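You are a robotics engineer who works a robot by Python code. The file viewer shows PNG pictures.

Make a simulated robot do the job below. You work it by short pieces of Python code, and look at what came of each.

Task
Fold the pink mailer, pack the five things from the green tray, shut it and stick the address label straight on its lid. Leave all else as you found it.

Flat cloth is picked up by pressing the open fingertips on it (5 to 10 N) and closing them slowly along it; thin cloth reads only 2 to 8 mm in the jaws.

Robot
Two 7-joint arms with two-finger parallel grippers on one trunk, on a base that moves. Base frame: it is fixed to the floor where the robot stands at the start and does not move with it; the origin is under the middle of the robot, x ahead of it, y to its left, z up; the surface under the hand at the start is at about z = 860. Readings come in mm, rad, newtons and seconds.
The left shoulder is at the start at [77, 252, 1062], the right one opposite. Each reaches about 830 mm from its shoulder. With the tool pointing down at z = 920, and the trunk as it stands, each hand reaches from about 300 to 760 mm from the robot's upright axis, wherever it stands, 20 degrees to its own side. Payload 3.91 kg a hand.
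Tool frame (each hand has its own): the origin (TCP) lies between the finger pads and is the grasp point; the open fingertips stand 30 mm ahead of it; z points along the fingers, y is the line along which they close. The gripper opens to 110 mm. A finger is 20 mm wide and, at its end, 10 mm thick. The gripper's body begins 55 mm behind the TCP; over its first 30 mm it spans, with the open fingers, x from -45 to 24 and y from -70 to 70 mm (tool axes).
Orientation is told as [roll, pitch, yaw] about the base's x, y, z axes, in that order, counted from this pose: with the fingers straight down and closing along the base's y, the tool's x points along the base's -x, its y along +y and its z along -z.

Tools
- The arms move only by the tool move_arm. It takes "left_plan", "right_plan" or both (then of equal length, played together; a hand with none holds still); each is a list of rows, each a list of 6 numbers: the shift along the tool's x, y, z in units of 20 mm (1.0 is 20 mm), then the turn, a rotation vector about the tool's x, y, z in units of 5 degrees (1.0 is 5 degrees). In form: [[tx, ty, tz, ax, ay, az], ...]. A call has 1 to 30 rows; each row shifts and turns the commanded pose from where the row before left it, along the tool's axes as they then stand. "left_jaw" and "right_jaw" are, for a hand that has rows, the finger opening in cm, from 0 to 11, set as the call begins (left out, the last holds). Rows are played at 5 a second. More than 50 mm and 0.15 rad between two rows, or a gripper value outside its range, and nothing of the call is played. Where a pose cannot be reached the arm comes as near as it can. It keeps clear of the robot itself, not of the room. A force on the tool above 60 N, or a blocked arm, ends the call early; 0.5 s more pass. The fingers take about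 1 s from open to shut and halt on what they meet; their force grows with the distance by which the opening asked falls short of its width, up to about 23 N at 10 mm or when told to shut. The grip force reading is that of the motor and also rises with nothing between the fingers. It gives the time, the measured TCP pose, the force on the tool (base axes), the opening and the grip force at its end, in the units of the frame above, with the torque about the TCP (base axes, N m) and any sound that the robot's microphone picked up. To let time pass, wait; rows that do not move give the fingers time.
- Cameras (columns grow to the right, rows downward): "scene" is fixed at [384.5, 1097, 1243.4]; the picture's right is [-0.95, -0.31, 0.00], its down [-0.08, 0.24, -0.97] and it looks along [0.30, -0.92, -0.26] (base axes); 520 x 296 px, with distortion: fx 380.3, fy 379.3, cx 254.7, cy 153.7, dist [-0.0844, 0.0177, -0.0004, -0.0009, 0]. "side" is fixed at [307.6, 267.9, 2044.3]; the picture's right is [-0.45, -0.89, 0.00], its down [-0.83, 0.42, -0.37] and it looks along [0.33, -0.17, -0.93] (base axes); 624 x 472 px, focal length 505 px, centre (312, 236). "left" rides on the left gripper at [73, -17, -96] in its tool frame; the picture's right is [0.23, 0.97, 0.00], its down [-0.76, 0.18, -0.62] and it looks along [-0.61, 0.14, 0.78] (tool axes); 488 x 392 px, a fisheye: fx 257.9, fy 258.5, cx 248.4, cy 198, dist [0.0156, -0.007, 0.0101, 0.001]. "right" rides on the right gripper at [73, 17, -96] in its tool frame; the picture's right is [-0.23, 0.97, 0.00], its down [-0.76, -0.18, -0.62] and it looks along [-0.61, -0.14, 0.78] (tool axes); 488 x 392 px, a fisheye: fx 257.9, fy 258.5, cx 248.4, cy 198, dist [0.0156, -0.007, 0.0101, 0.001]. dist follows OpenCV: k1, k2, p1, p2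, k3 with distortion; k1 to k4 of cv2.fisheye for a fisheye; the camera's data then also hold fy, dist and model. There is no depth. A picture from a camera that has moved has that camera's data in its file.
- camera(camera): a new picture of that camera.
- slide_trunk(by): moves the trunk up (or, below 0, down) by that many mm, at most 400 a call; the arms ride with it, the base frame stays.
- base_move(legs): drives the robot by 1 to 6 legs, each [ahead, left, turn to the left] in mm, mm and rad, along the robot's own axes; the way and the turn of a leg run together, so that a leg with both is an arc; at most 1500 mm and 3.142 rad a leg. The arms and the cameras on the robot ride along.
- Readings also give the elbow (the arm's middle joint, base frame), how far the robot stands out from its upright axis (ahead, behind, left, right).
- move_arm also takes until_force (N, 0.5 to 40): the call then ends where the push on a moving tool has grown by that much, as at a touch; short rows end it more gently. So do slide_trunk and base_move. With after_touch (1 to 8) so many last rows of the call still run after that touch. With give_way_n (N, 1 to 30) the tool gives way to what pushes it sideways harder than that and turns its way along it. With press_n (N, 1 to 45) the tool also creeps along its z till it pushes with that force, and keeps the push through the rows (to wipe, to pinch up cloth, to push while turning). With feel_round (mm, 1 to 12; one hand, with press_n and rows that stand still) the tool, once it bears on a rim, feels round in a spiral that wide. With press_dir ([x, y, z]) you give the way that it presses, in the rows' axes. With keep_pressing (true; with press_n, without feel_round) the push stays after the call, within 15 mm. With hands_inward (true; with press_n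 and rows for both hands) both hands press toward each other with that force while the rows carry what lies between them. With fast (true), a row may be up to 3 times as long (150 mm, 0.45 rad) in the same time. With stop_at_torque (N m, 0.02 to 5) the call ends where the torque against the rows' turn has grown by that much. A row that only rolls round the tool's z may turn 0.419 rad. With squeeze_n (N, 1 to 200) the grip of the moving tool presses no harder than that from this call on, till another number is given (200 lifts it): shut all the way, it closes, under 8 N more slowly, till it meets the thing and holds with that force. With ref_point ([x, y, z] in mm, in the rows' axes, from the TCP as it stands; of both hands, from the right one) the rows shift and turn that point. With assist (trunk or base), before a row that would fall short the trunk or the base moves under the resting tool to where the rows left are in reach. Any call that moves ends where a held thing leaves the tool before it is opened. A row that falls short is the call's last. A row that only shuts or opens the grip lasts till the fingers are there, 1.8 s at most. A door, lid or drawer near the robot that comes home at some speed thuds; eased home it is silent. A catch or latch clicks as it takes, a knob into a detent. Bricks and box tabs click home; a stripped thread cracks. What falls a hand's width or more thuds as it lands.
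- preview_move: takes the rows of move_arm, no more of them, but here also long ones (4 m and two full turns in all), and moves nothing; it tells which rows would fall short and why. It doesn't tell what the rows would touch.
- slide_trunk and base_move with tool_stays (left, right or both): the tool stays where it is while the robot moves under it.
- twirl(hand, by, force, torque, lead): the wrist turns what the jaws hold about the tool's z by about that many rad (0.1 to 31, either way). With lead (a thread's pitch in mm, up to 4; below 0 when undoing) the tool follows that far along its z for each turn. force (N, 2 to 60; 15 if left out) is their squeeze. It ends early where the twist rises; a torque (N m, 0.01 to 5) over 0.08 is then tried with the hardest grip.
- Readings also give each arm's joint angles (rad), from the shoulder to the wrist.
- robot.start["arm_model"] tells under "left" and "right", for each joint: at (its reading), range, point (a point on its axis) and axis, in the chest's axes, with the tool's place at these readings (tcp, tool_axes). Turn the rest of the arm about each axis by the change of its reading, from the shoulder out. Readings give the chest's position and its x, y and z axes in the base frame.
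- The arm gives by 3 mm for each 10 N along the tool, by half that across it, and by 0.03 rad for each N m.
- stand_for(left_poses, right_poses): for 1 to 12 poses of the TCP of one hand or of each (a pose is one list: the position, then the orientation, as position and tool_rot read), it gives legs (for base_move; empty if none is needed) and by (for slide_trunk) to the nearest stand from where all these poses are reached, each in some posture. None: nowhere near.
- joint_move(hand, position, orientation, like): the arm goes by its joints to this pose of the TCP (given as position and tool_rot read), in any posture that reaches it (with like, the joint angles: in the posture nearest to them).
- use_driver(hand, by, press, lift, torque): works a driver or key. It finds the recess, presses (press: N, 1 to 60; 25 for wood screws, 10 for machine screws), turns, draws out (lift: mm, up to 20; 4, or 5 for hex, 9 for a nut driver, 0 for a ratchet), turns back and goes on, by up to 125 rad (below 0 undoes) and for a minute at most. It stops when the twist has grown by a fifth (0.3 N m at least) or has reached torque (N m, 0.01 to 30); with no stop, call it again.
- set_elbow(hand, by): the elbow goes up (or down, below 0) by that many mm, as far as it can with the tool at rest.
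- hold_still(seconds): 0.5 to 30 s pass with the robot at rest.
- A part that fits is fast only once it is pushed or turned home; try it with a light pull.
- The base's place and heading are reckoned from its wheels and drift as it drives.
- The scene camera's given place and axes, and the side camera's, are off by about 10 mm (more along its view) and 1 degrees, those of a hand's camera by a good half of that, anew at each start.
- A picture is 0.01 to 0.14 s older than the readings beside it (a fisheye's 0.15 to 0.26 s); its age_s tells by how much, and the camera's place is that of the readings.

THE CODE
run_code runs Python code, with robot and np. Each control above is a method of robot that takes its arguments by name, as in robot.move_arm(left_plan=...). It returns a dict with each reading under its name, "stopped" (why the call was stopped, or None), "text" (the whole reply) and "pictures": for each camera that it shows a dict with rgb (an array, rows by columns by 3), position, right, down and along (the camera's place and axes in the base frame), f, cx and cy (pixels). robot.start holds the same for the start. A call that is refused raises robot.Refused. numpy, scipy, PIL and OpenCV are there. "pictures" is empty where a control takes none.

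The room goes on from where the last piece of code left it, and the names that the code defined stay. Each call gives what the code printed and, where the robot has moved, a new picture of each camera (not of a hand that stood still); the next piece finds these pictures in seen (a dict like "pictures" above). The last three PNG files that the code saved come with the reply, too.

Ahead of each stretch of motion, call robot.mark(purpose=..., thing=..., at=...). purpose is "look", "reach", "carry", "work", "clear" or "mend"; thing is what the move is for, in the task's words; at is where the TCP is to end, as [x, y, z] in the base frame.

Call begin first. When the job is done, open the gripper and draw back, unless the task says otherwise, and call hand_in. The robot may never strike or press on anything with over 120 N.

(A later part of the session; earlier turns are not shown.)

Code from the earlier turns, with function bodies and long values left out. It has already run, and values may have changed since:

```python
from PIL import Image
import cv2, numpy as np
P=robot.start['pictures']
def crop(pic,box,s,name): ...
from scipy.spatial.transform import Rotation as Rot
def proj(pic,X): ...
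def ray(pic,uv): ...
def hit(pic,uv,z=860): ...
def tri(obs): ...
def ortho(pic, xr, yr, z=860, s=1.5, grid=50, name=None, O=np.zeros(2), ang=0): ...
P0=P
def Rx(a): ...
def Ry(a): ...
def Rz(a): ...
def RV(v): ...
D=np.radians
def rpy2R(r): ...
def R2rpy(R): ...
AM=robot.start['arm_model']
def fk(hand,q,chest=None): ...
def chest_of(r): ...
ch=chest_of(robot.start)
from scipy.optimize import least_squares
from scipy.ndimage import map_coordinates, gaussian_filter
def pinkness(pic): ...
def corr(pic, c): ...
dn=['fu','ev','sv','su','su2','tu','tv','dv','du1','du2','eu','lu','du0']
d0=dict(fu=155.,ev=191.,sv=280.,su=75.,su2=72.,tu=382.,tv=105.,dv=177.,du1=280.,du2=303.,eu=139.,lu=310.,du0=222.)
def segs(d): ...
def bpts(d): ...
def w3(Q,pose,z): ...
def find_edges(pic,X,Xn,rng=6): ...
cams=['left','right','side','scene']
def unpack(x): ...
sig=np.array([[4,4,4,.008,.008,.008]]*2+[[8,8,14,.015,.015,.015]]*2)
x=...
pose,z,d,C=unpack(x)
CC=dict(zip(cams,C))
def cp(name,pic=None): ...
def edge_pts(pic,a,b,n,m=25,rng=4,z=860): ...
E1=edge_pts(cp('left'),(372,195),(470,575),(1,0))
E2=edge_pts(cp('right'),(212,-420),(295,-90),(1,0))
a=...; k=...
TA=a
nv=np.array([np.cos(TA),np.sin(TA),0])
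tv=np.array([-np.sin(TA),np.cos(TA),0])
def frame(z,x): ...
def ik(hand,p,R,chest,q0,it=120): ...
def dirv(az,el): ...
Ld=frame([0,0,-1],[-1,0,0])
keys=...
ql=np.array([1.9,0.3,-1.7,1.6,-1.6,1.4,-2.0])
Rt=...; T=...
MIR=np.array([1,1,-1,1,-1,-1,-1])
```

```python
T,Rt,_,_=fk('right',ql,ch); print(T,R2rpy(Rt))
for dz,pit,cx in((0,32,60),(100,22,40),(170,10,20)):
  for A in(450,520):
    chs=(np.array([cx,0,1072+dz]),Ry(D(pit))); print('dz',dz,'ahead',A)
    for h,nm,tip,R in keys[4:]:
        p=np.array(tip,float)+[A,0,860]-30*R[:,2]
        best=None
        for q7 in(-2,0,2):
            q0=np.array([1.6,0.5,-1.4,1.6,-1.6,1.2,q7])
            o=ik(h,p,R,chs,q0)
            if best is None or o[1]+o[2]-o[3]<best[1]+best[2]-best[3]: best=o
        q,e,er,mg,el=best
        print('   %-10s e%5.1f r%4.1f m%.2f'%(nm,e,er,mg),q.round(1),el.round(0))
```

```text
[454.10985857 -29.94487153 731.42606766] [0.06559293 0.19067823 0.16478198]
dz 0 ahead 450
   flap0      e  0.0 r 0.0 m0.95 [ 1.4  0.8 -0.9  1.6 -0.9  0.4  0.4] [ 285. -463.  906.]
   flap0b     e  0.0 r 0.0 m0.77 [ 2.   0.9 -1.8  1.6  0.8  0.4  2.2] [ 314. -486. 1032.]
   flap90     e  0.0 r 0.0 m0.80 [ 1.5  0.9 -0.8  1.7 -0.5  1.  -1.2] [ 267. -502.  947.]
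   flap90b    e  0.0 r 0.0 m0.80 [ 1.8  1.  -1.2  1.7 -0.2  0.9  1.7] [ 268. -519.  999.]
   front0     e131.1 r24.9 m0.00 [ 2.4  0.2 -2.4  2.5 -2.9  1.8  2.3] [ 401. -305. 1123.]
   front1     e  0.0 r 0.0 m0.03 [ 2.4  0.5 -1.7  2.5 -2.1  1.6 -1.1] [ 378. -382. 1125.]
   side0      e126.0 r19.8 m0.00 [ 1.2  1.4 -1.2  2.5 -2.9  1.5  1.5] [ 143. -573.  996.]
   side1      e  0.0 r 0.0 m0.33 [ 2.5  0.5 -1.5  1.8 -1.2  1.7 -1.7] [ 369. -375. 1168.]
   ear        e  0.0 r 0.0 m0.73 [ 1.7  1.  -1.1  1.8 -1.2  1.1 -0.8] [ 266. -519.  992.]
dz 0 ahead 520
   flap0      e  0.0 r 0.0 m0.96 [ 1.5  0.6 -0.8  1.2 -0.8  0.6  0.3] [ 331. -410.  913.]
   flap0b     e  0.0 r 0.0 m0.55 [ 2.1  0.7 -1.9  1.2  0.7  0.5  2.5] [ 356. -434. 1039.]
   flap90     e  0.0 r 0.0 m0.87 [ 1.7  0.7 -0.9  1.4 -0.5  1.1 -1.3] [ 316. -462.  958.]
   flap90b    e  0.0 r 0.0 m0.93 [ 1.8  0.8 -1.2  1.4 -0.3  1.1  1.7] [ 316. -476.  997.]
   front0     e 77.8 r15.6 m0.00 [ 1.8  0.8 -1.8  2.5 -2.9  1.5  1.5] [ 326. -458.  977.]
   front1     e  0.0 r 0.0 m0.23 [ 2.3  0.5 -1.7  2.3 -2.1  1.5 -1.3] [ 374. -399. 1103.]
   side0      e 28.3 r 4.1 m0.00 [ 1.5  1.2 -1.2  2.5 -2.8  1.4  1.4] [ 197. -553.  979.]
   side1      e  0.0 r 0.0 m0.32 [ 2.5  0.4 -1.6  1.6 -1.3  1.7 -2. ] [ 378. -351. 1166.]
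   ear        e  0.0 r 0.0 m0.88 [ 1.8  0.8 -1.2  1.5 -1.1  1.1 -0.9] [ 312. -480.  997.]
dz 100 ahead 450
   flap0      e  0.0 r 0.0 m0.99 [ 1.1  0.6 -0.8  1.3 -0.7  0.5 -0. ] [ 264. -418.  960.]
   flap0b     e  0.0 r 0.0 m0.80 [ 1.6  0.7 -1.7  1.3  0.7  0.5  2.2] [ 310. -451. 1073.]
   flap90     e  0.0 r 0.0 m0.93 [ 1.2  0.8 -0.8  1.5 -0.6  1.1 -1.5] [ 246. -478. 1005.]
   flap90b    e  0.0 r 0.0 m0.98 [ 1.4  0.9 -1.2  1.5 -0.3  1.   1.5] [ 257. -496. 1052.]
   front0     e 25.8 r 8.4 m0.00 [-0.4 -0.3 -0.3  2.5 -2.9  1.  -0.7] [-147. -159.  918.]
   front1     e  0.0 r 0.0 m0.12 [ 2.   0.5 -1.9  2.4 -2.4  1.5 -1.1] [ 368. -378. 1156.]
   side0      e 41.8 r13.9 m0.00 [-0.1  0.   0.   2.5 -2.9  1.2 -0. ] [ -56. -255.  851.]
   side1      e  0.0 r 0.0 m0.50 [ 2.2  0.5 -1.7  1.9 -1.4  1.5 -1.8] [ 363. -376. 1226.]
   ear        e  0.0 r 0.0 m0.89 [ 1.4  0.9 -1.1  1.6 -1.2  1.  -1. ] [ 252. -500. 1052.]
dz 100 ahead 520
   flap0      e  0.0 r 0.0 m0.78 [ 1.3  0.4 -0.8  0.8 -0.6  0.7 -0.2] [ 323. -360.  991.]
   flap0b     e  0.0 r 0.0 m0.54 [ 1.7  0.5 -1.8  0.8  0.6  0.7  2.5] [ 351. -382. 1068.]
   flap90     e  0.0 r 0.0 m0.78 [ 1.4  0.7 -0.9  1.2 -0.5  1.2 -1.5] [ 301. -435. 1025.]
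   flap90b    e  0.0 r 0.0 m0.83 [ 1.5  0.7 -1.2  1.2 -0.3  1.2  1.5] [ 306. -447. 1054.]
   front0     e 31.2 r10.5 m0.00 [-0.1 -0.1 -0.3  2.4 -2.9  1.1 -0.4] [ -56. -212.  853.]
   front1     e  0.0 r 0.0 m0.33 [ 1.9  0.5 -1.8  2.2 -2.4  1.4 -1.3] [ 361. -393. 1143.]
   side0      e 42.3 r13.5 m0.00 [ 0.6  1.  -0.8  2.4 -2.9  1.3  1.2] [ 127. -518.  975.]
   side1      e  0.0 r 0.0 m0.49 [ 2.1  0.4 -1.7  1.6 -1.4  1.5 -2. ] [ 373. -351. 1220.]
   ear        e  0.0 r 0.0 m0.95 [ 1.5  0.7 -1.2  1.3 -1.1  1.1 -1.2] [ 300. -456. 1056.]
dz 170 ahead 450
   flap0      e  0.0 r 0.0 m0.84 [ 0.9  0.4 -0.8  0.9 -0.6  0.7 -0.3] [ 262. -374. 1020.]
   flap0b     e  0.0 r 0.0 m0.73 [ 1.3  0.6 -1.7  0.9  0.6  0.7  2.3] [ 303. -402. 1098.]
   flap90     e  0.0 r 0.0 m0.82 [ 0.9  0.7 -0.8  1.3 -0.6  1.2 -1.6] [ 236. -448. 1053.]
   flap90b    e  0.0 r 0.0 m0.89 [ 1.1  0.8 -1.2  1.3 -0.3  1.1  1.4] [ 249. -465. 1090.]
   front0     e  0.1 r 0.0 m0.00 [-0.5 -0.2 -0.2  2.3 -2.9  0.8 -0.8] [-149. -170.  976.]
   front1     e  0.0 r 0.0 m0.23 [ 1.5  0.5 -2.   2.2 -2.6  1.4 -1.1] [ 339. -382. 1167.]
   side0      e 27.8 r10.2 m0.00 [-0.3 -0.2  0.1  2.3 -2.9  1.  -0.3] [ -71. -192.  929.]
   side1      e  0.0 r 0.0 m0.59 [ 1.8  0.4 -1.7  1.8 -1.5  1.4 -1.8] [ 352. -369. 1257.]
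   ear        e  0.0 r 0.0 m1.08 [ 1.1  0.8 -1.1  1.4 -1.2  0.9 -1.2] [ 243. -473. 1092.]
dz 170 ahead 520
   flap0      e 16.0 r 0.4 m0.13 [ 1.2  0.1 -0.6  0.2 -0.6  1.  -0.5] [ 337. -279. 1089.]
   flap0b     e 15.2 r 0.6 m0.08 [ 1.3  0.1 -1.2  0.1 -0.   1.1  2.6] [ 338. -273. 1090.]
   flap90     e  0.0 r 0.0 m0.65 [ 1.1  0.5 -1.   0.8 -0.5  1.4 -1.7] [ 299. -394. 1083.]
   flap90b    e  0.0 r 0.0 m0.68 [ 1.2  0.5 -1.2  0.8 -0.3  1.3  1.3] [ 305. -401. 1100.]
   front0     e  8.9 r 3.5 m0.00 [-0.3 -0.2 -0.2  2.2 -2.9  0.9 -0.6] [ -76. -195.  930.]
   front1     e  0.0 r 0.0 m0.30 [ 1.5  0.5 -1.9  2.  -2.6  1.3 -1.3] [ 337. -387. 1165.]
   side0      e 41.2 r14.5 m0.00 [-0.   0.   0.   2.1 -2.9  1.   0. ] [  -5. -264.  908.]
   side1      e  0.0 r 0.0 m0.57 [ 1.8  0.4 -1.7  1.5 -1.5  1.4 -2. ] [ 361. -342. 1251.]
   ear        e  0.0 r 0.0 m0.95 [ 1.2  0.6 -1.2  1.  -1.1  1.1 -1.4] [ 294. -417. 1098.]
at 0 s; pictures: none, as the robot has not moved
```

```python
def ori(az,el,roll=0):
    # fingers point to azimuth az, elevation el; roll 0: camera under/behind (as the start pose tilted forward)
    return Rz(D(az))@Ry(-D(90+el))@Ld@Rz(D(roll))
print(ori(0,-45).round(2))
for dz,pit,cx in((100,22,40),(150,14,25)):
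  for A in(520,580):
    chs=(np.array([cx,0,1072+dz]),Ry(D(pit))); print('dz',dz,'ahead',A)
    for nm,tip in(('front0',(-135,-50,-25)),('side0',(-55,-260,-25)),('front1',(-40,-50,35))):
        s=''
        for az in(0,30,45,60,75):
            s+=' | az%d'%az
            for el in(-15,-35,-55):
                R=ori(az,el); p=np.array(tip,float)+[A,0,860]-30*R[:,2]
                q,e,er,mg,_=ik('right',p,R,chs,np.array([1.5,0.6,-1.4,1.9,-2,1.1,-1.]),it=60)
                s+=' %.2f'%mg if e+er<1 else '  -- '
        print('  ',nm,s)
```

```text
[[-0.71  0.    0.71]
 [ 0.    1.    0.  ]
 [-0.71  0.   -0.71]]
dz 100 ahead 520
   front0  | az0  --  0.14 0.23 | az30  --   --  0.15 | az45  --   --  0.16 | az60 0.08 0.13 0.21 | az75 0.21 0.32 0.29
   side0  | az0  --   --  0.22 | az30 0.12 0.18 0.30 | az45 0.23 0.34 0.09 | az60 0.17  --   --  | az75 0.02  --   -- 
   front1  | az0 0.04 0.22 0.40 | az30  --   --  0.35 | az45 0.00 0.16 0.38 | az60 0.24 0.39 0.35 | az75 0.33  --   -- 
dz 100 ahead 580
   front0  | az0  --  0.14 0.38 | az30  --   --  0.27 | az45  --   --  0.34 | az60 0.16 0.25 0.40 | az75 0.27 0.38 0.14
   side0  | az0  --   --  0.32 | az30 0.16 0.24 0.47 | az45 0.29 0.43  --  | az60 0.22  --   --  | az75 0.10  --   -- 
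   front1  | az0  --  0.18 0.58 | az30  --  0.02 0.55 | az45 0.07 0.27 0.59 | az60 0.33 0.49 0.10 | az75 0.35  --   -- 
dz 150 ahead 520
   front0  | az0  --  0.08 0.27 | az30  --   --  0.05 | az45  --   --  0.16 | az60 0.08 0.10 0.35 | az75 0.19 0.30 0.34
   side0  | az0  --   --  0.12 | az30 0.12 0.14 0.41 | az45 0.19 0.33 0.17 | az60 0.23 0.18  --  | az75 0.10  --   -- 
   front1  | az0  --  0.11 0.44 | az30  --   --  0.38 | az45 0.00 0.09 0.49 | az60 0.23 0.37 0.38 | az75 0.32 0.24  -- 
dz 150 ahead 580
   front0  | az0  --  0.03 0.28 | az30  --   --  0.17 | az45  --   --  0.31 | az60 0.16 0.22 0.49 | az75 0.27 0.37 0.11
   side0  | az0  --   --  0.23 | az30 0.16 0.20 0.50 | az45 0.25 0.40  --  | az60 0.27  --   --  | az75 0.17  --   -- 
   front1  | az0  --  0.08 0.48 | az30  --   --  0.51 | az45 0.07 0.21 0.59 | az60 0.31 0.48 0.08 | az75 0.35  --   --
at 0 s; pictures: none, as the robot has not moved
```

```python
TA=D(-14.4); nv=np.array([np.cos(TA),np.sin(TA),0]); tv=np.array([-np.sin(TA),np.cos(TA),0])
def show(r,hands=('left','right')):
    print('t',r['time_s'],'stopped',r['stopped'])
    for h in hands:
        print(' ',h,np.round(r[h+'_position'],1),np.round(np.degrees(r[h+'_tool_rot']),1),'F',r[h+'_contact_force'],'T',r[h+'_ft_torque'],'w',r[h+'_width'],'g',r[h+'_finger_force'],'q',np.round(r[h+'_joint angles'],2))
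    for ln in r['text'].split('\n'):
        if not any(ln.startswith(k) for k in('time_s','left_','right_','trunk travel','robot x','stands out','chest')): print('  >',ln)
def drive_to(xy,hd,cur,**kw):
    x0,y0,h0=cur['robot x, y, heading']; ph=hd-h0
    dl=Rz(-h0-ph/2)[:2,:2]@(np.array(xy[:2])-[x0,y0])/(np.sinc(ph/2/np.pi))
    return robot.base_move(legs=[[float(dl[0]),float(dl[1]),float(ph)]],**kw)
B0=np.array([pose[0],pose[1],0]); A0=pose[2]
tipL=B0+Rz(A0)@[-60,25,0]+[0,0,862]
robot.mark(purpose='reach',thing='pink mailer',at=[float(a) for a in tipL+[0,0,30]])
S=drive_to(-185*nv+250*tv,TA,robot.start); show(S); print(S['robot x, y, heading'])
S=robot.slide_trunk(by=120,tool_stays='both'); show(S); print(S['text'])
```

```text
t 3.1 stopped None
  left [ 343.8  208.1 1148.1] [  0.    0.  -13.9] F [0.0, 0.0, 0.0] T [-0.01, 0.0, -0.01] w 110.1 g 0.1 q [ 2.52  0.22 -1.24  1.43 -1.21  2.01 -1.78]
  right [ 117.2  -77.9 1149. ] [  0.   -0.1 -14. ] F [-0.3, -0.1, 1.0] T [-0.01, 0.02, -0.01] w 110.0 g 0.0 q [ 0.59  2.21  0.66  2.11  2.47 -1.7   0.83]
[-110.8, 287.7, -0.243]
t 5.5 stopped None
  left [ 343.9  207.8 1147.1] [  0.    0.1 -13.9] F [-0.1, 0.0, 0.6] T [0.02, -0.01, -0.02] w 110.1 g 0.0 q [ 2.18  0.28 -1.4   1.58 -1.34  1.79 -1.8 ]
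  right [ 117.4  -77.2 1149.8] [  0.   -0.1 -14. ] F [0.9, -0.1, 0.2] T [0.04, -0.02, -0.01] w 110.0 g 0.1 q [ 0.26  2.17  0.48  2.33  2.22 -1.38  0.88]
time_s: 5.5
left_position: [343.9, 207.8, 1147.1]
left_tool_rot: [0.0, 0.001, -0.243]
left_contact_force: [-0.1, 0.0, 0.6]
left_ft_torque: [0.02, -0.01, -0.02]
left_width: 110.1
left_finger_force: 0.0
left_joint angles: [2.176, 0.284, -1.405, 1.583, -1.342, 1.794, -1.798]
left_elbow: [321.0, 507.8, 1262.3]
right_position: [117.4, -77.2, 1149.8]
right_tool_rot: [0.0, -0.001, -0.244]
right_contact_force: [0.9, -0.1, 0.2]
right_ft_torque: [0.04, -0.02, -0.01]
right_width: 110.0
right_finger_force: 0.1
right_joint angles: [0.257, 2.173, 0.485, 2.327, 2.224, -1.384, 0.881]
right_elbow: [-140.3, -238.7, 1378.5]
trunk travel left (down, up): [-445.0, 69.0]
robot x, y, heading: [-110.9, 288.0, -0.243]
stands out: [509.0, 280.0, 383.0, 597.0]
chest position: [-82.6, 280.8, 1191.0]
chest axes: [[0.9018, -0.2244, -0.3692], [0.2415, 0.9704, 0.0], [0.3583, -0.0892, 0.9293]]
at 6 s; pictures: scene, right, left, side
```

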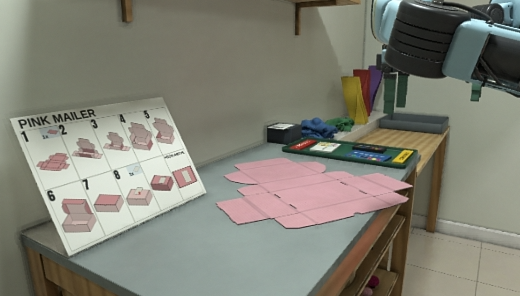

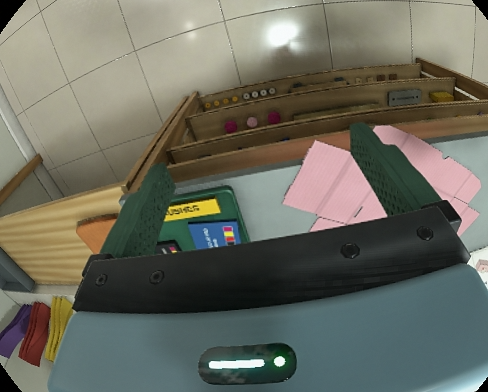

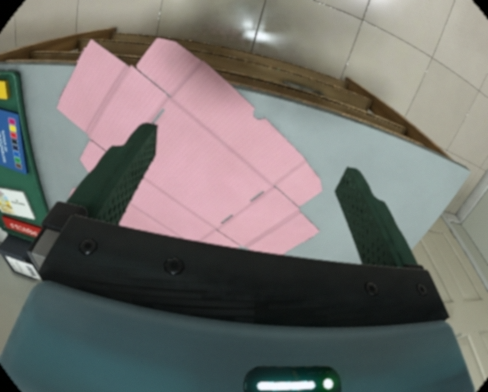

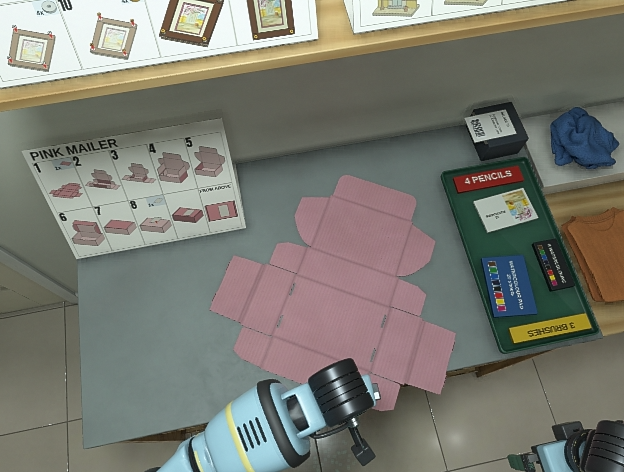

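```python
P1=dict(seen); S1=S
def tcp(r,h): return np.array(r[h+'_position'],float),rpy2R(r[h+'_tool_rot'])
for h in('left','right'):
    for r,PP in((robot.start,P0),(S1,P1)):
        p,R=tcp(r,h); print(h,'cam in tool',((PP[h]['position']-p)@R).round(1),(PP[h]['along']@R).round(4),(PP[h]['right']@R).round(4))
    p,R=tcp(robot.start,h)
    F=np.array([[10,-55,30],[-10,-55,30],[10,55,30],[-10,55,30.]])
    print(proj(P0[h],p+F@R.T).round(1).tolist(),proj(cp(h),p+F@R.T).round(1).tolist())
def zoom(pic,cs,r=14,s=12,name='a.png'):
    T=[]
    for c in cs:
        x0,y0=int(round(c[0]))-r,int(round(c[1]))-r
        a=np.array(Image.fromarray(pic['rgb']).crop((x0,y0,x0+2*r+1,y0+2*r+1)).resize(((2*r+1)*s,)*2,Image.BICUBIC))
        cv2.drawMarker(a,(int((c[0]-x0+.5)*s),int((c[1]-y0+.5)*s)),(255,0,0),cv2.MARKER_CROSS,14,1); T.append(a)
    return np.hstack(T)
FT={'left':[(156.8,124.8),(155.1,154.8),(347.4,167.4),(334.8,190.5)],'right':[(164.6,161.4),(175.1,186.4),(349.9,124.4),(350.1,152.6)]}
Image.fromarray(np.vstack([zoom(P0['left'],FT['left']),zoom(P1['left'],FT['left']),zoom(P0['right'],FT['right']),zoom(P1['right'],FT['right'])])).save('a.png')
ortho(cp('side',P1['side']),(280,960),(-420,60),z=872,s=2.2,ang=TA,grid=20,name='b.png');
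```

```text
left cam in tool [ 73.8 -18.9 -95.9] [-0.6059  0.1417  0.7828] [2.280e-01 9.736e-01 2.000e-04]
left cam in tool [ 73.1 -17.2 -95.5] [-0.6082  0.1407  0.7812] [2.265e-01 9.740e-01 9.000e-04]
[[157.4, 131.6], [156.0, 162.3], [343.9, 170.4], [330.9, 196.0]] [[155.2, 128.9], [153.8, 159.9], [343.1, 169.1], [329.9, 194.9]]
right cam in tool [ 72.5  18.3 -97.6] [-0.6049 -0.142   0.7836] [-0.2262  0.9741  0.0018]
right cam in tool [ 73.8  17.8 -96.7] [-0.6056 -0.1432  0.7827] [-0.2281  0.9737  0.0014]
[[153.9, 167.1], [166.6, 192.8], [339.7, 128.6], [341.0, 159.4]] [[159.5, 164.8], [171.8, 189.9], [339.8, 127.3], [341.3, 157.2]]
at 6 s; pictures: a.png, b.png
```

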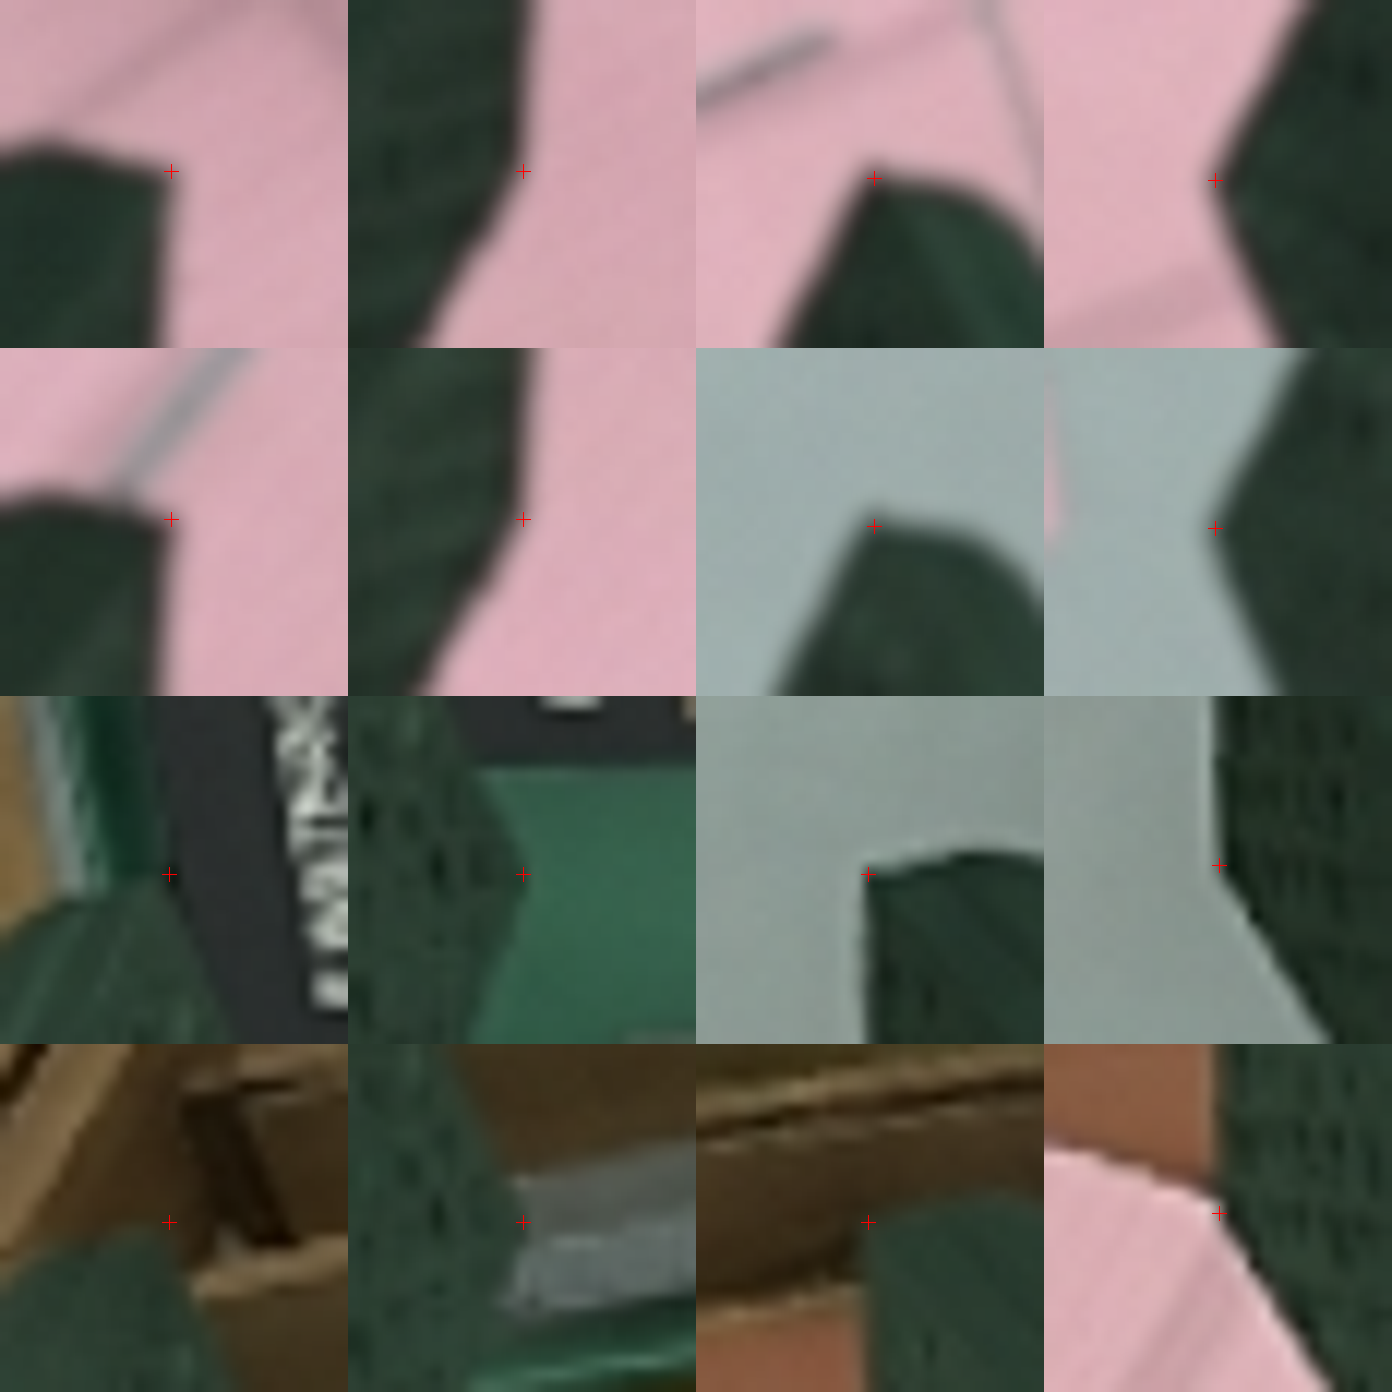

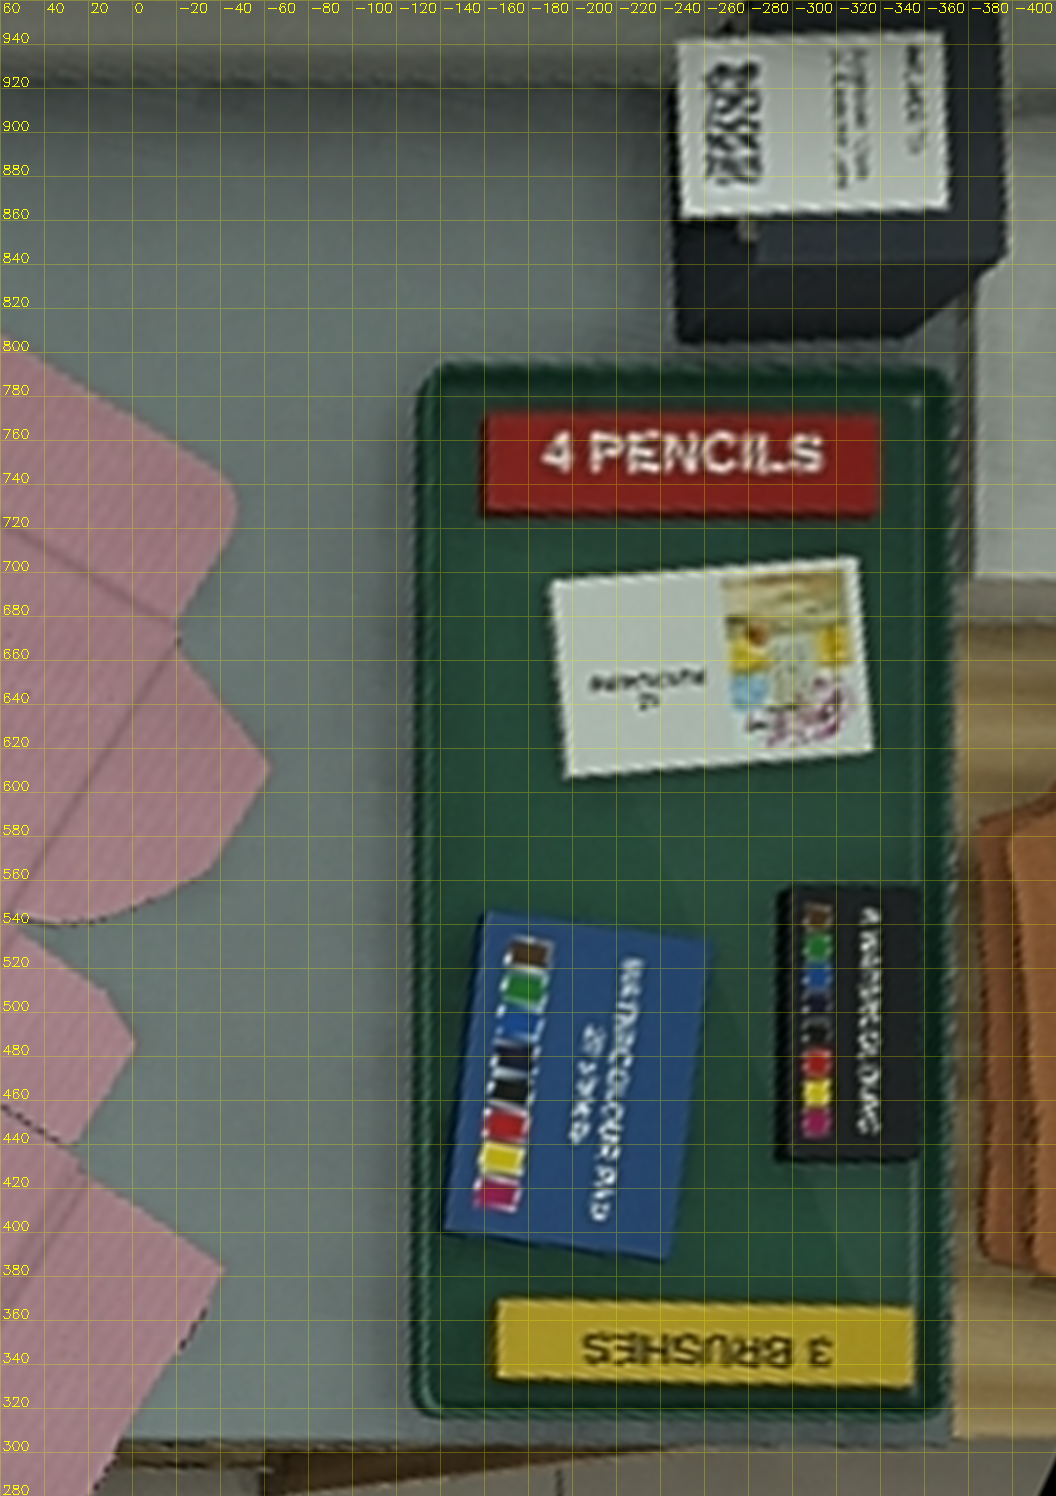

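```python
FT['right'][0]=(163.6,161.0); FT['left'][2]=(346.9,166.2); FT['left'][0]=(157.2,124.8)
NOM={}
for h,sg in(('left',1),('right',-1)):
    al=np.array([-0.6072,sg*0.1415,0.7818]); rt=np.array([sg*0.2272,0.9739,0]); rt-=al*(al@rt)/(al@al)
    al/=np.linalg.norm(al); rt/=np.linalg.norm(rt)
    NOM[h]=(np.array([73.2,-sg*17.4,-96.2]),np.stack([rt,np.cross(al,rt),al],1))
def toolcam(h):
    o=dict(P0[h]); o['position']=NOM[h][0]; o['right'],o['down'],o['along']=NOM[h][1].T; return o
def smooth(pic,r,h):
    # average the camera's own reading with the one that follows from the TCP reading
    p,R=tcp(r,h); A=R@NOM[h][1]; B=np.stack([pic['right'],pic['down'],pic['along']],1)
    U,_,Vt=np.linalg.svd(A+B); o=dict(pic); o['right'],o['down'],o['along']=(U@Vt).T; o['position']=(pic['position']+p+R@NOM[h][0])/2; return o
def planar(pic,dr):
    o=dict(pic); R=Rz(dr[2]); c=np.array([450.,150,0])
    o['position']=R@(pic['position']-c)+c+[dr[0],dr[1],0]
    for k in('right','down','along'): o[k]=R@pic[k]
    return o
views=[('left',smooth(P0['left'],robot.start,'left'),0),('right',smooth(P0['right'],robot.start,'right'),0),('left',smooth(P1['left'],S1,'left'),1),('right',smooth(P1['right'],S1,'right'),1),('side',P1['side'],0),('scene',P1['scene'],0)]
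nd=len(dn); x=np.r_[x[:4+nd+24],np.zeros(3),np.zeros(24),10,55,30]
def unp(x): k=4+nd; return x[:3],x[3],dict(zip(dn,x[4:k])),x[k:k+24].reshape(4,6),x[k+24:k+27],x[k+27:k+51].reshape(4,6),x[k+51:]
ns=np.array([.4,.4,.4,.001,.001,.001])
def vcam(j,C,dr,Nz):
    c,pic,ep=views[j]; pc=corr(pic,C[cams.index(c)]+(Nz[j] if j<4 else 0)); return planar(pc,dr) if ep else pc
for it in range(5):
    pose,z,d,C,dr,Nz,fg=unp(x); Q,N=bpts(d)
    obs=[find_edges(vcam(j,C,dr,Nz),w3(Q,pose,z),w3(Q+N,pose,z),rng=7 if it<2 else 3) for j in range(6)]
    def res(x):
        pose,z,d,C,dr,Nz,fg=unp(x); Q,N=bpts(d); r=[]; T=np.stack([-N[:,1],N[:,0]],1)
        for j in range(6):
            pc=vcam(j,C,dr,Nz); uv=proj(pc,w3(Q,pose,z)); tt=proj(pc,w3(Q+T,pose,z))-uv
            ii=[i for i,q in obs[j]]; q=np.array([q for i,q in obs[j]]); t=tt[ii]/np.linalg.norm(tt[ii],axis=1)[:,None]; e=q-uv[ii]
            r+=list((e[:,0]*t[:,1]-e[:,1]*t[:,0])/0.7)
        F=np.array([[1,-1,1],[-1,-1,1],[1,1,1],[-1,1,1.]])*fg
        for j,h in enumerate(('left','right')): r+=list(((proj(corr(toolcam(h),C[j]),F)-FT[h])/0.8).ravel())
        return np.r_[r,(C/sig).ravel(),(z-862)/3,(x[4:4+nd]-[d0[k] for k in dn])/10,dr/[8,8,.015],(Nz/ns).ravel(),(fg-[10,55,30])/[.7,.7,1]]
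    o=least_squares(res,x,loss='soft_l1',x_scale=np.r_[1,1,.01,1,np.ones(nd),sig.ravel(),1,1,.01,np.tile(ns,4),1,1,1]); x=o.x
    print([len(a) for a in obs],np.sqrt(np.mean(o.fun**2)))
pose,z,d,C,dr,Nz,fg=unp(x); print(pose[:2],np.degrees(pose[2]),z,{k:round(float(v),1) for k,v in d.items()}); print(np.round(C[:,:3],1),np.degrees(C[:,3:]).round(2),dr,fg)
CC=dict(zip(cams,C)); DR=-dr   # true frame -> present reckoned frame
def cam(name,pic=None,r=None):
    pic=pic if pic is not None else seen[name]
    if name in('side','scene'): return planar(corr(pic,CC[name]),DR)
    return corr(smooth(pic,r,name) if r is not None else pic,CC[name])
c_=np.array([450.,150,0]); B0=Rz(DR[2])@(np.r_[pose[:2],0]-c_)+c_+[DR[0],DR[1],0]; A0=pose[2]+DR[2]; print('blank now',B0,np.degrees(A0))
ortho(cam('left',P1['left'],S1),(250,420),(-250,650),z=z-2,s=1.7,ang=TA,grid=20,name='a.png')
ortho(cam('side',P1['side']),(250,420),(-250,650),z=z-2,s=1.7,ang=TA,grid=20,name='b.png')
crop(P1['scene'],(350,0,520,130),7,'c.png')
```

```text
[79, 55, 50, 44, 128, 124] 0.4611928875469074
[78, 55, 52, 41, 128, 123] 0.45574860400543105
[88, 56, 53, 50, 127, 122] 0.3070633555818138
[88, 56, 53, 50, 127, 122] 0.30796271975507516
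[88, 56, 53, 50, 127, 122] 0.30784808361071236
[516.82774516 105.60763643] -46.15631070911502 859.9574870589593 {'fu': 157.9, 'ev': 193.4, 'sv': 282.6, 'su': 76.8, 'su2': 74.3, 'tu': 384.8, 'tv': 105.9, 'dv': 179.4, 'du1': 284.2, 'du2': 304.3, 'eu': 139.0, 'lu': 310.0, 'du0': 222.0}
[[-3.1  1.8  2. ]
 [-4.2  4.5 -2.6]
 [-3.3 -1.2  6.4]
 [-1.   6.   3.3]] [[-0.13  0.34 -0.39]
 [-0.11 -0.32 -0.11]
 [ 0.16  0.35 -0.51]
 [-0.05  0.24  0.47]] [-1.29102121 -3.08555042 -0.00918521] [ 9.49421818 55.63652375 29.91444761]
blank now [518.52369482 109.3088778    0.        ] -45.63003688487053
at 6 s; pictures: a.png, b.png, c.png
```

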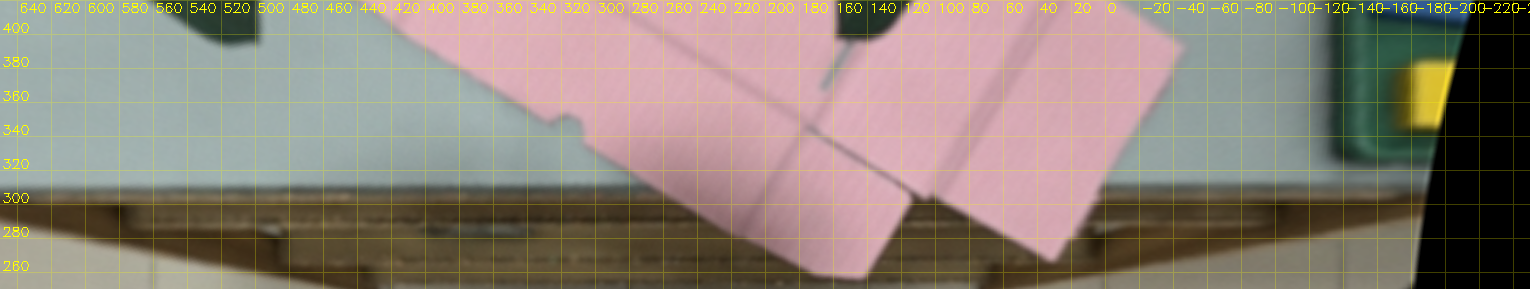

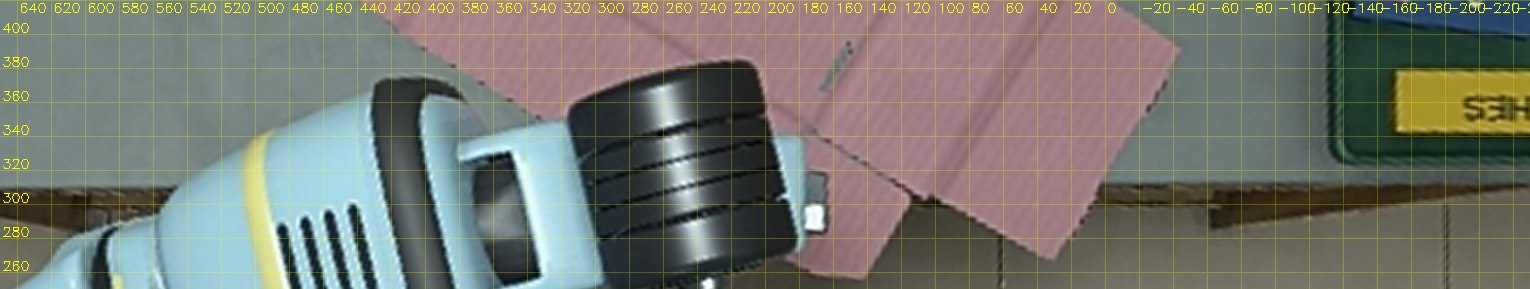

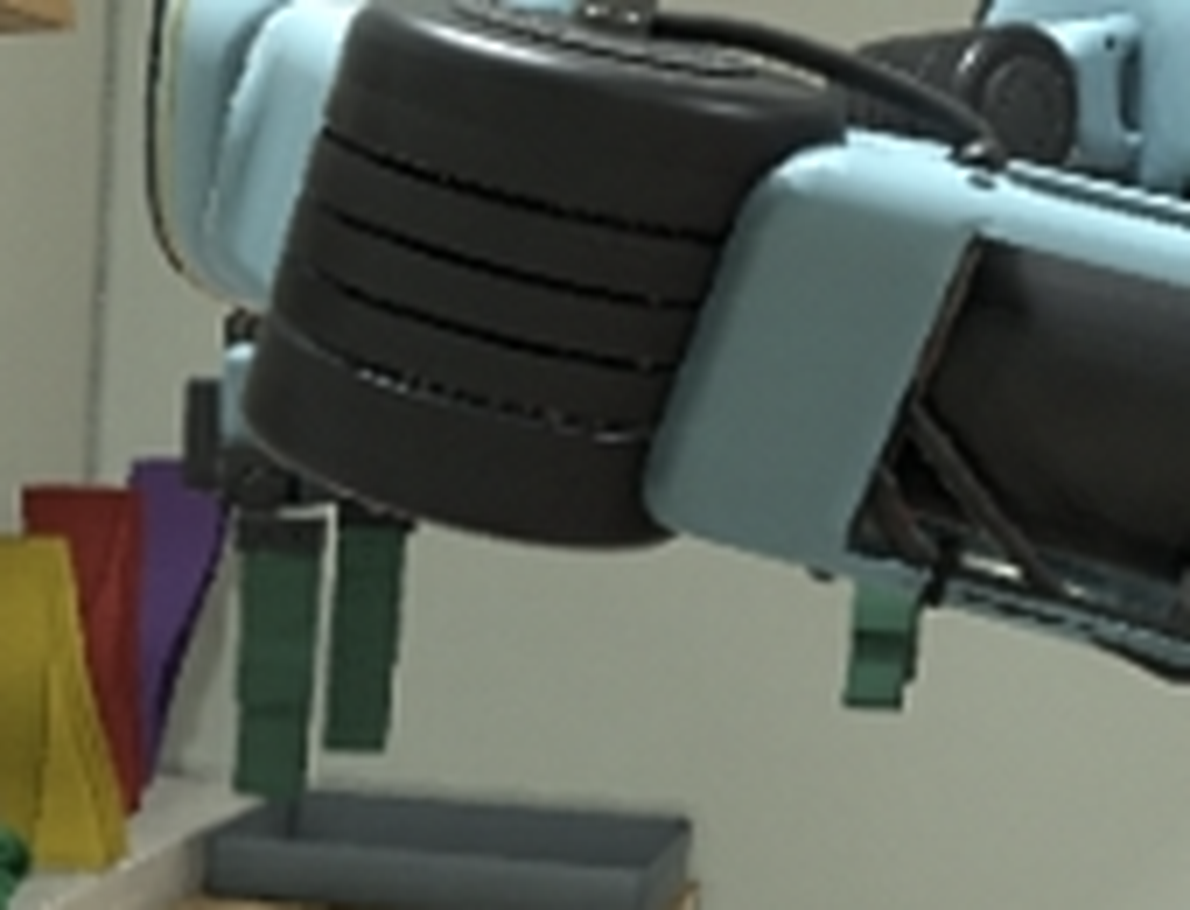

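```python
from scipy.interpolate import CubicSpline, PchipInterpolator
from scipy.spatial.transform import RotationSpline, Slerp
TA=D(-14.2); nv=np.array([np.cos(TA),np.sin(TA),0]); tv=np.array([-np.sin(TA),np.cos(TA),0])
CMD={h:tcp(S,h) for h in('left','right')}
def rows_of(h,poses,start=None):
    p,R=start or CMD[h]; rows=[]
    for p2,R2 in poses:
        rows.append([float(a) for a in np.r_[R.T@(p2-p)/20,Rot.from_matrix(R.T@R2).as_rotvec()/D(5)]]); p,R=p2,R2
    return rows
def path(start,wps,step=35,astep=0.12,n=None,ease=True,tip=30,lin=False):
    # start: TCP pose; wps: (fingertip point, R); gives TCP poses, one a row
    W=[(start[0]+tip*start[1][:,2],start[1])]+[(np.array(p,float),R) for p,R in wps]
    c=[0]
    for (a,Ra),(b,Rb) in zip(W[:-1],W[1:]):
        c.append(c[-1]+max(np.linalg.norm(b-a)/step,Rot.from_matrix(Ra.T@Rb).magnitude()/astep,1e-3))
    c=np.array(c); Pp=np.array([w[0] for w in W]); Rr=Rot.from_matrix(np.array([w[1] for w in W]))
    fp=(lambda s:np.stack([np.interp(s,c,Pp[:,k]) for k in range(3)],-1)) if lin or len(W)==2 else PchipInterpolator(c,Pp)
    fr=Slerp(c,Rr)
    if n is None: n=int(np.ceil(c[-1]*1.05))+(2 if ease else 0)
    w=np.ones(n)
    if ease and n>=5: w[0]=w[-1]=0.35; w[1]=w[-2]=0.75
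    s=np.clip(np.cumsum(w)/w.sum()*c[-1],0,c[-1]); Rs=fr(s).as_matrix()
    return [(p-tip*R[:,2],R) for p,R in zip(fp(s),Rs)]
LOG=[]
def go(left=None,right=None,lj=None,rj=None,quiet=False,**kw):
    global S
    pl={h:list(v) for h,v in(('left',left),('right',right)) if v is not None}
    n=max(len(v) for v in pl.values())
    for h in pl: pl[h]+=[pl[h][-1]]*(n-len(pl[h]))
    for k in range(0,n,30):
        a=dict(kw)
        for h,j in(('left',lj),('right',rj)):
            if h in pl:
                a[h+'_plan']=rows_of(h,pl[h][k:k+30])
                if j is not None and k==0: a[h+'_jaw']=j/10
        S=robot.move_arm(**a); LOG.append(S)
        for h in pl:
            want=pl[h][k:k+30][-1]; m=tcp(S,h); e=m[0]-want[0]; er=np.degrees(Rot.from_matrix(want[1].T@m[1]).magnitude())
            if not quiet: print(h,'off plan',(e@Rz(TA)).round(1),round(er,2))
            CMD[h]=want if (not S['stopped'] and 'press_n' not in kw and 'until_force' not in kw and 'give_way_n' not in kw and np.linalg.norm(e)<6 and er<2.5) else m
        if S['stopped']: break
    if not quiet: show(S,tuple(pl))
    return S
def prev(left=None,right=None):
    a={}
    n=max(len(v) for v in(left,right) if v is not None)
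    for h,v in(('left',left),('right',right)):
        if v is not None:
            v=list(v)+[v[-1]]*(n-len(v))
            if n>30: v=[v[i] for i in np.unique(np.linspace(0,n-1,30).round().astype(int))]
            a[h+'_plan']=rows_of(h,v)
    r=robot.preview_move(**a); print(r['text'] if isinstance(r,dict) else r); return r
def mark(purpose,thing,p): robot.mark(purpose=purpose,thing=thing,at=[round(float(a),1) for a in p])
ZT=860.
tipL=B0+Rz(A0)@[-58,10,0]; RL=Rz(A0)@Ld
pl=path(CMD['left'],[(tipL+[0,0,ZT+70],RL),(tipL+[0,0,ZT+12],RL)])
prev(left=pl)
mark('reach','pink mailer',tipL+[0,0,ZT+31])
go(left=pl,lj=100)
Pa=dict(S['pictures']); Sa=S
go(left=path(CMD['left'],[(tipL+[0,0,ZT-8],RL)],step=2.5,ease=False),until_force=3)
```

```text
every row is in reach
left off plan [0.1 0.3 1. ] 0.11
t 8.1 stopped None
  left [485.3 158.  903. ] [ -0.1  -0.1 -45.6] F [-0.1, 0.3, 0.4] T [0.01, 0.04, 0.0] w 100.0 g 0.0 q [ 1.8  -0.03 -1.64  0.76 -1.61  1.42 -2.9 ]
  > left joints allow a turn about the tool's z of: [0.0, -5.934]
left off plan [-0.2  0.5 10.9] 0.19
t 9.9 stopped stopped in row 6 (left hand): the force on the tool changed by as much as was asked; the commanded pose now lies on the row's line, as far along as the tool got
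  left [485.  158.3 892.9] [  0.   -0.2 -45.6] F [-0.8, 0.2, 0.3] T [-0.01, -0.02, 0.01] w 100.0 g 0.6 q [ 1.79 -0.03 -1.65  0.75 -1.62  1.41 -2.9 ]
  > left joints allow a turn about the tool's z of: [0.0, -5.934]
  > stopped in row 6 (left hand): the force on the tool changed by as much as was asked; the commanded pose now lies on the row's line, as far along as the tool got
at 10 s; pictures: scene, left, side
```

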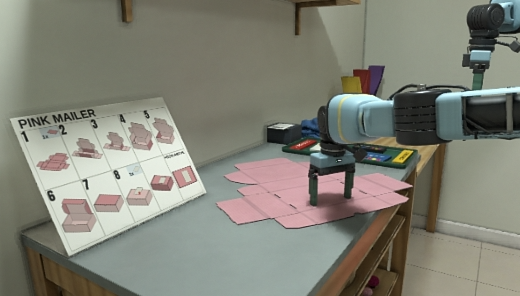

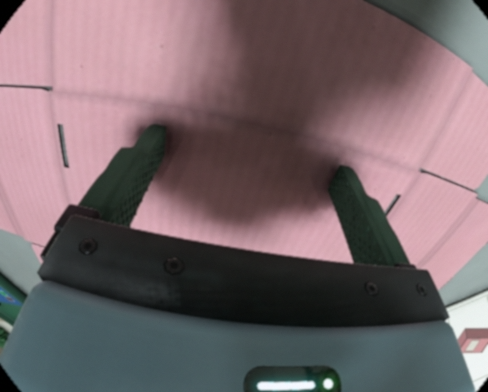

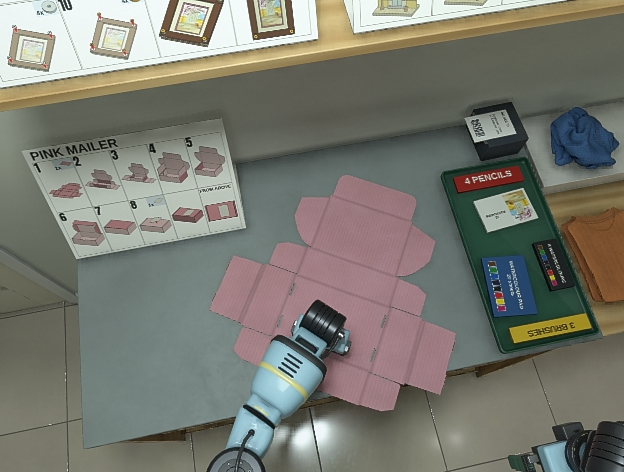

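```python
ZB=862.3; Pt=dict(S['pictures']); St=S
p,R=CMD['left']; tip0=p+30*R[:,2]
tgt=322*nv+252*tv+[0,0,tip0[2]]
pl=[CMD['left']]*3+path(CMD['left'],[(tgt,Rz(TA-A0)@R)],step=9,astep=0.05)
prev(left=pl); print(len(pl))
mark('carry','pink mailer',tgt+[0,0,30])
go(left=pl,press_n=8)
```

```text
every row is in reach
18
left off plan [0.7 0.1 0.4] 0.41
t 13.8 stopped None
  left [374.6 165.3 893.3] [ -0.1  -0.6 -14.2] F [3.7, 0.7, 7.7] T [-0.07, -0.04, 0.0] w 99.8 g 0.0 q [ 1.79  0.16 -1.68  1.39 -1.7   1.41 -1.9 ]
  > left joints allow a turn about the tool's z of: [1.047, -5.236]
at 14 s; pictures: scene, left, side
```

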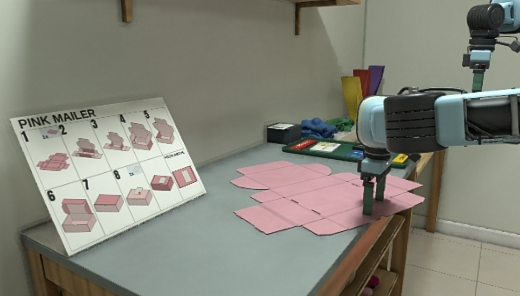

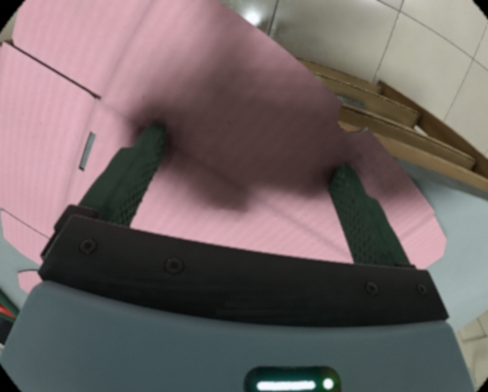

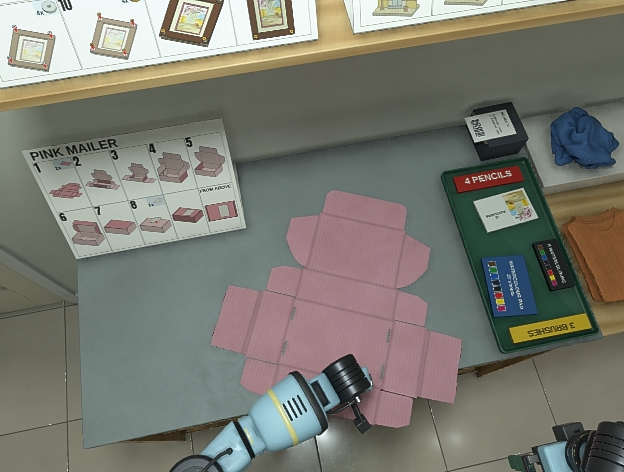

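```python
DIM=dict(fu=157.4,ev=191.8,sv=280.6,su=76.1,su2=73.5,tu=382.5,tv=105.1,dv=178.2,du1=282.1,du2=302.2)
def fit_flat(pic,pose0,z=ZB-0.3):
    Q,N=bpts(DIM); pose=np.array(pose0,float)
    for rng in(12,8,4,3):
        ob=find_edges(pic,w3(Q,pose,z),w3(Q+N,pose,z),rng=rng); ii=[i for i,q in ob]; q=np.array([q for i,q in ob]); T=np.stack([-N[:,1],N[:,0]],1)
        def res(a):
            uv=proj(pic,w3(Q,a,z)); t=(proj(pic,w3(Q+T,a,z))-uv)[ii]; t/=np.linalg.norm(t,axis=1)[:,None]; e=q-uv[ii]; return e[:,0]*t[:,1]-e[:,1]*t[:,0]
        o=least_squares(res,pose,loss='soft_l1',x_scale=[1,1,.01]); pose=o.x
    print('fit',len(ii),np.sqrt(np.mean(o.fun**2)).round(2),'n,t',(pose[:2]@nv[:2]).round(1),(pose[:2]@tv[:2]).round(1),'turn',np.degrees(pose[2]-TA).round(1)); return pose
sc=cam('side'); a=hit(sc,(291,313),ZB); b=hit(sc,(389,336),ZB); c=hit(sc,(284,348),ZB); e=hit(sc,(383,370),ZB)
m=(a+b+c+e)/4; v=a+c-b-e; ps=fit_flat(sc,[m[0],m[1],np.arctan2(-v[0],v[1])]); ps2=fit_flat(cam('scene'),ps)
p,R=tcp(S,'left'); print('TCP in blank',(p-[ps[0],ps[1],0])@Rz(ps[2]))
ortho(cam('left',Pt['left'],St),(-165,0),(-150,200),z=ZB,s=4,O=B0[:2],ang=A0,grid=20,name='a.png')
ortho(cam('left',seen['left'],S),(-165,0),(-200,200),z=ZB,s=3.5,O=ps[:2],ang=ps[2],grid=20,name='b.png')
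crop(seen['scene'],(300,110,450,250),8,'c.png')
```

```text
fit 126 0.52 n,t 426.6 232.5 turn -24.8
fit 115 0.37 n,t 424.5 238.2 turn -24.9
TCP in blank [-102.66304642  -25.76117573  893.3       ]
Traceback (most recent call last):
  File "code16", line 14, in <module>
    ortho(cam('left',Pt['left'],St),(-165,0),(-150,200),z=ZB,s=4,O=B0[:2],ang=A0,grid=20,name='a.png')
                     ~~^^^^^^^^
KeyError: 'left'
at 14 s; pictures: none, as the robot has not moved
```

```python
P2=dict(seen); S2=S
def res2(xx):
    return np.r_[res(xx),(xx[3]-862.3)/0.3]
o=least_squares(res2,x,loss='soft_l1',x_scale=np.r_[1,1,.01,1,np.ones(nd),sig.ravel(),1,1,.01,np.tile(ns,4),1,1,1]); x=o.x
pose,z,d,C,dr,Nz,fg=unp(x); print(pose[:2],np.degrees(pose[2]),z,{k:round(float(v),1) for k,v in d.items()}); print(np.round(C[:,:3],1),np.degrees(C[:,3:]).round(2),dr,fg)
CC=dict(zip(cams,C)); DR=-dr; DIM=d
ps=fit_flat(cam('side'),ps); ps2=fit_flat(cam('scene'),ps)
ortho(cam('left',seen['left'],S),(-180,60),(-220,200),z=ZB,s=3.3,O=ps[:2],ang=ps[2],grid=20,name='b.png')
ortho(cam('side'),(-180,400),(-300,300),z=ZB,s=2.2,O=ps[:2],ang=ps[2],grid=20,name='a.png')
crop(seen['scene'],(300,90,450,250),7,'c.png')
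```

```text
[515.79894319 105.03625939] -46.177644200751416 862.2549783249314 {'fu': 157.6, 'ev': 193.0, 'sv': 282.0, 'su': 76.6, 'su2': 74.2, 'tu': 384.1, 'tv': 105.7, 'dv': 179.0, 'du1': 283.6, 'du2': 303.7, 'eu': 139.0, 'lu': 310.0, 'du0': 222.0}
[[-3.   2.1  0.3]
 [-4.3  4.9 -4.3]
 [-2.9 -1.   6.3]
 [-0.   4.   5. ]] [[-0.12  0.3  -0.38]
 [-0.12 -0.33 -0.09]
 [ 0.16  0.39 -0.49]
 [-0.05  0.27  0.48]] [-0.90437846 -3.58641602 -0.0092042 ] [ 9.59101266 56.21861008 29.76717566]
fit 126 0.2 n,t 425.2 232.0 turn -24.8
fit 115 0.36 n,t 425.2 231.9 turn -24.9
at 14 s; pictures: b.png, a.png, c.png
```

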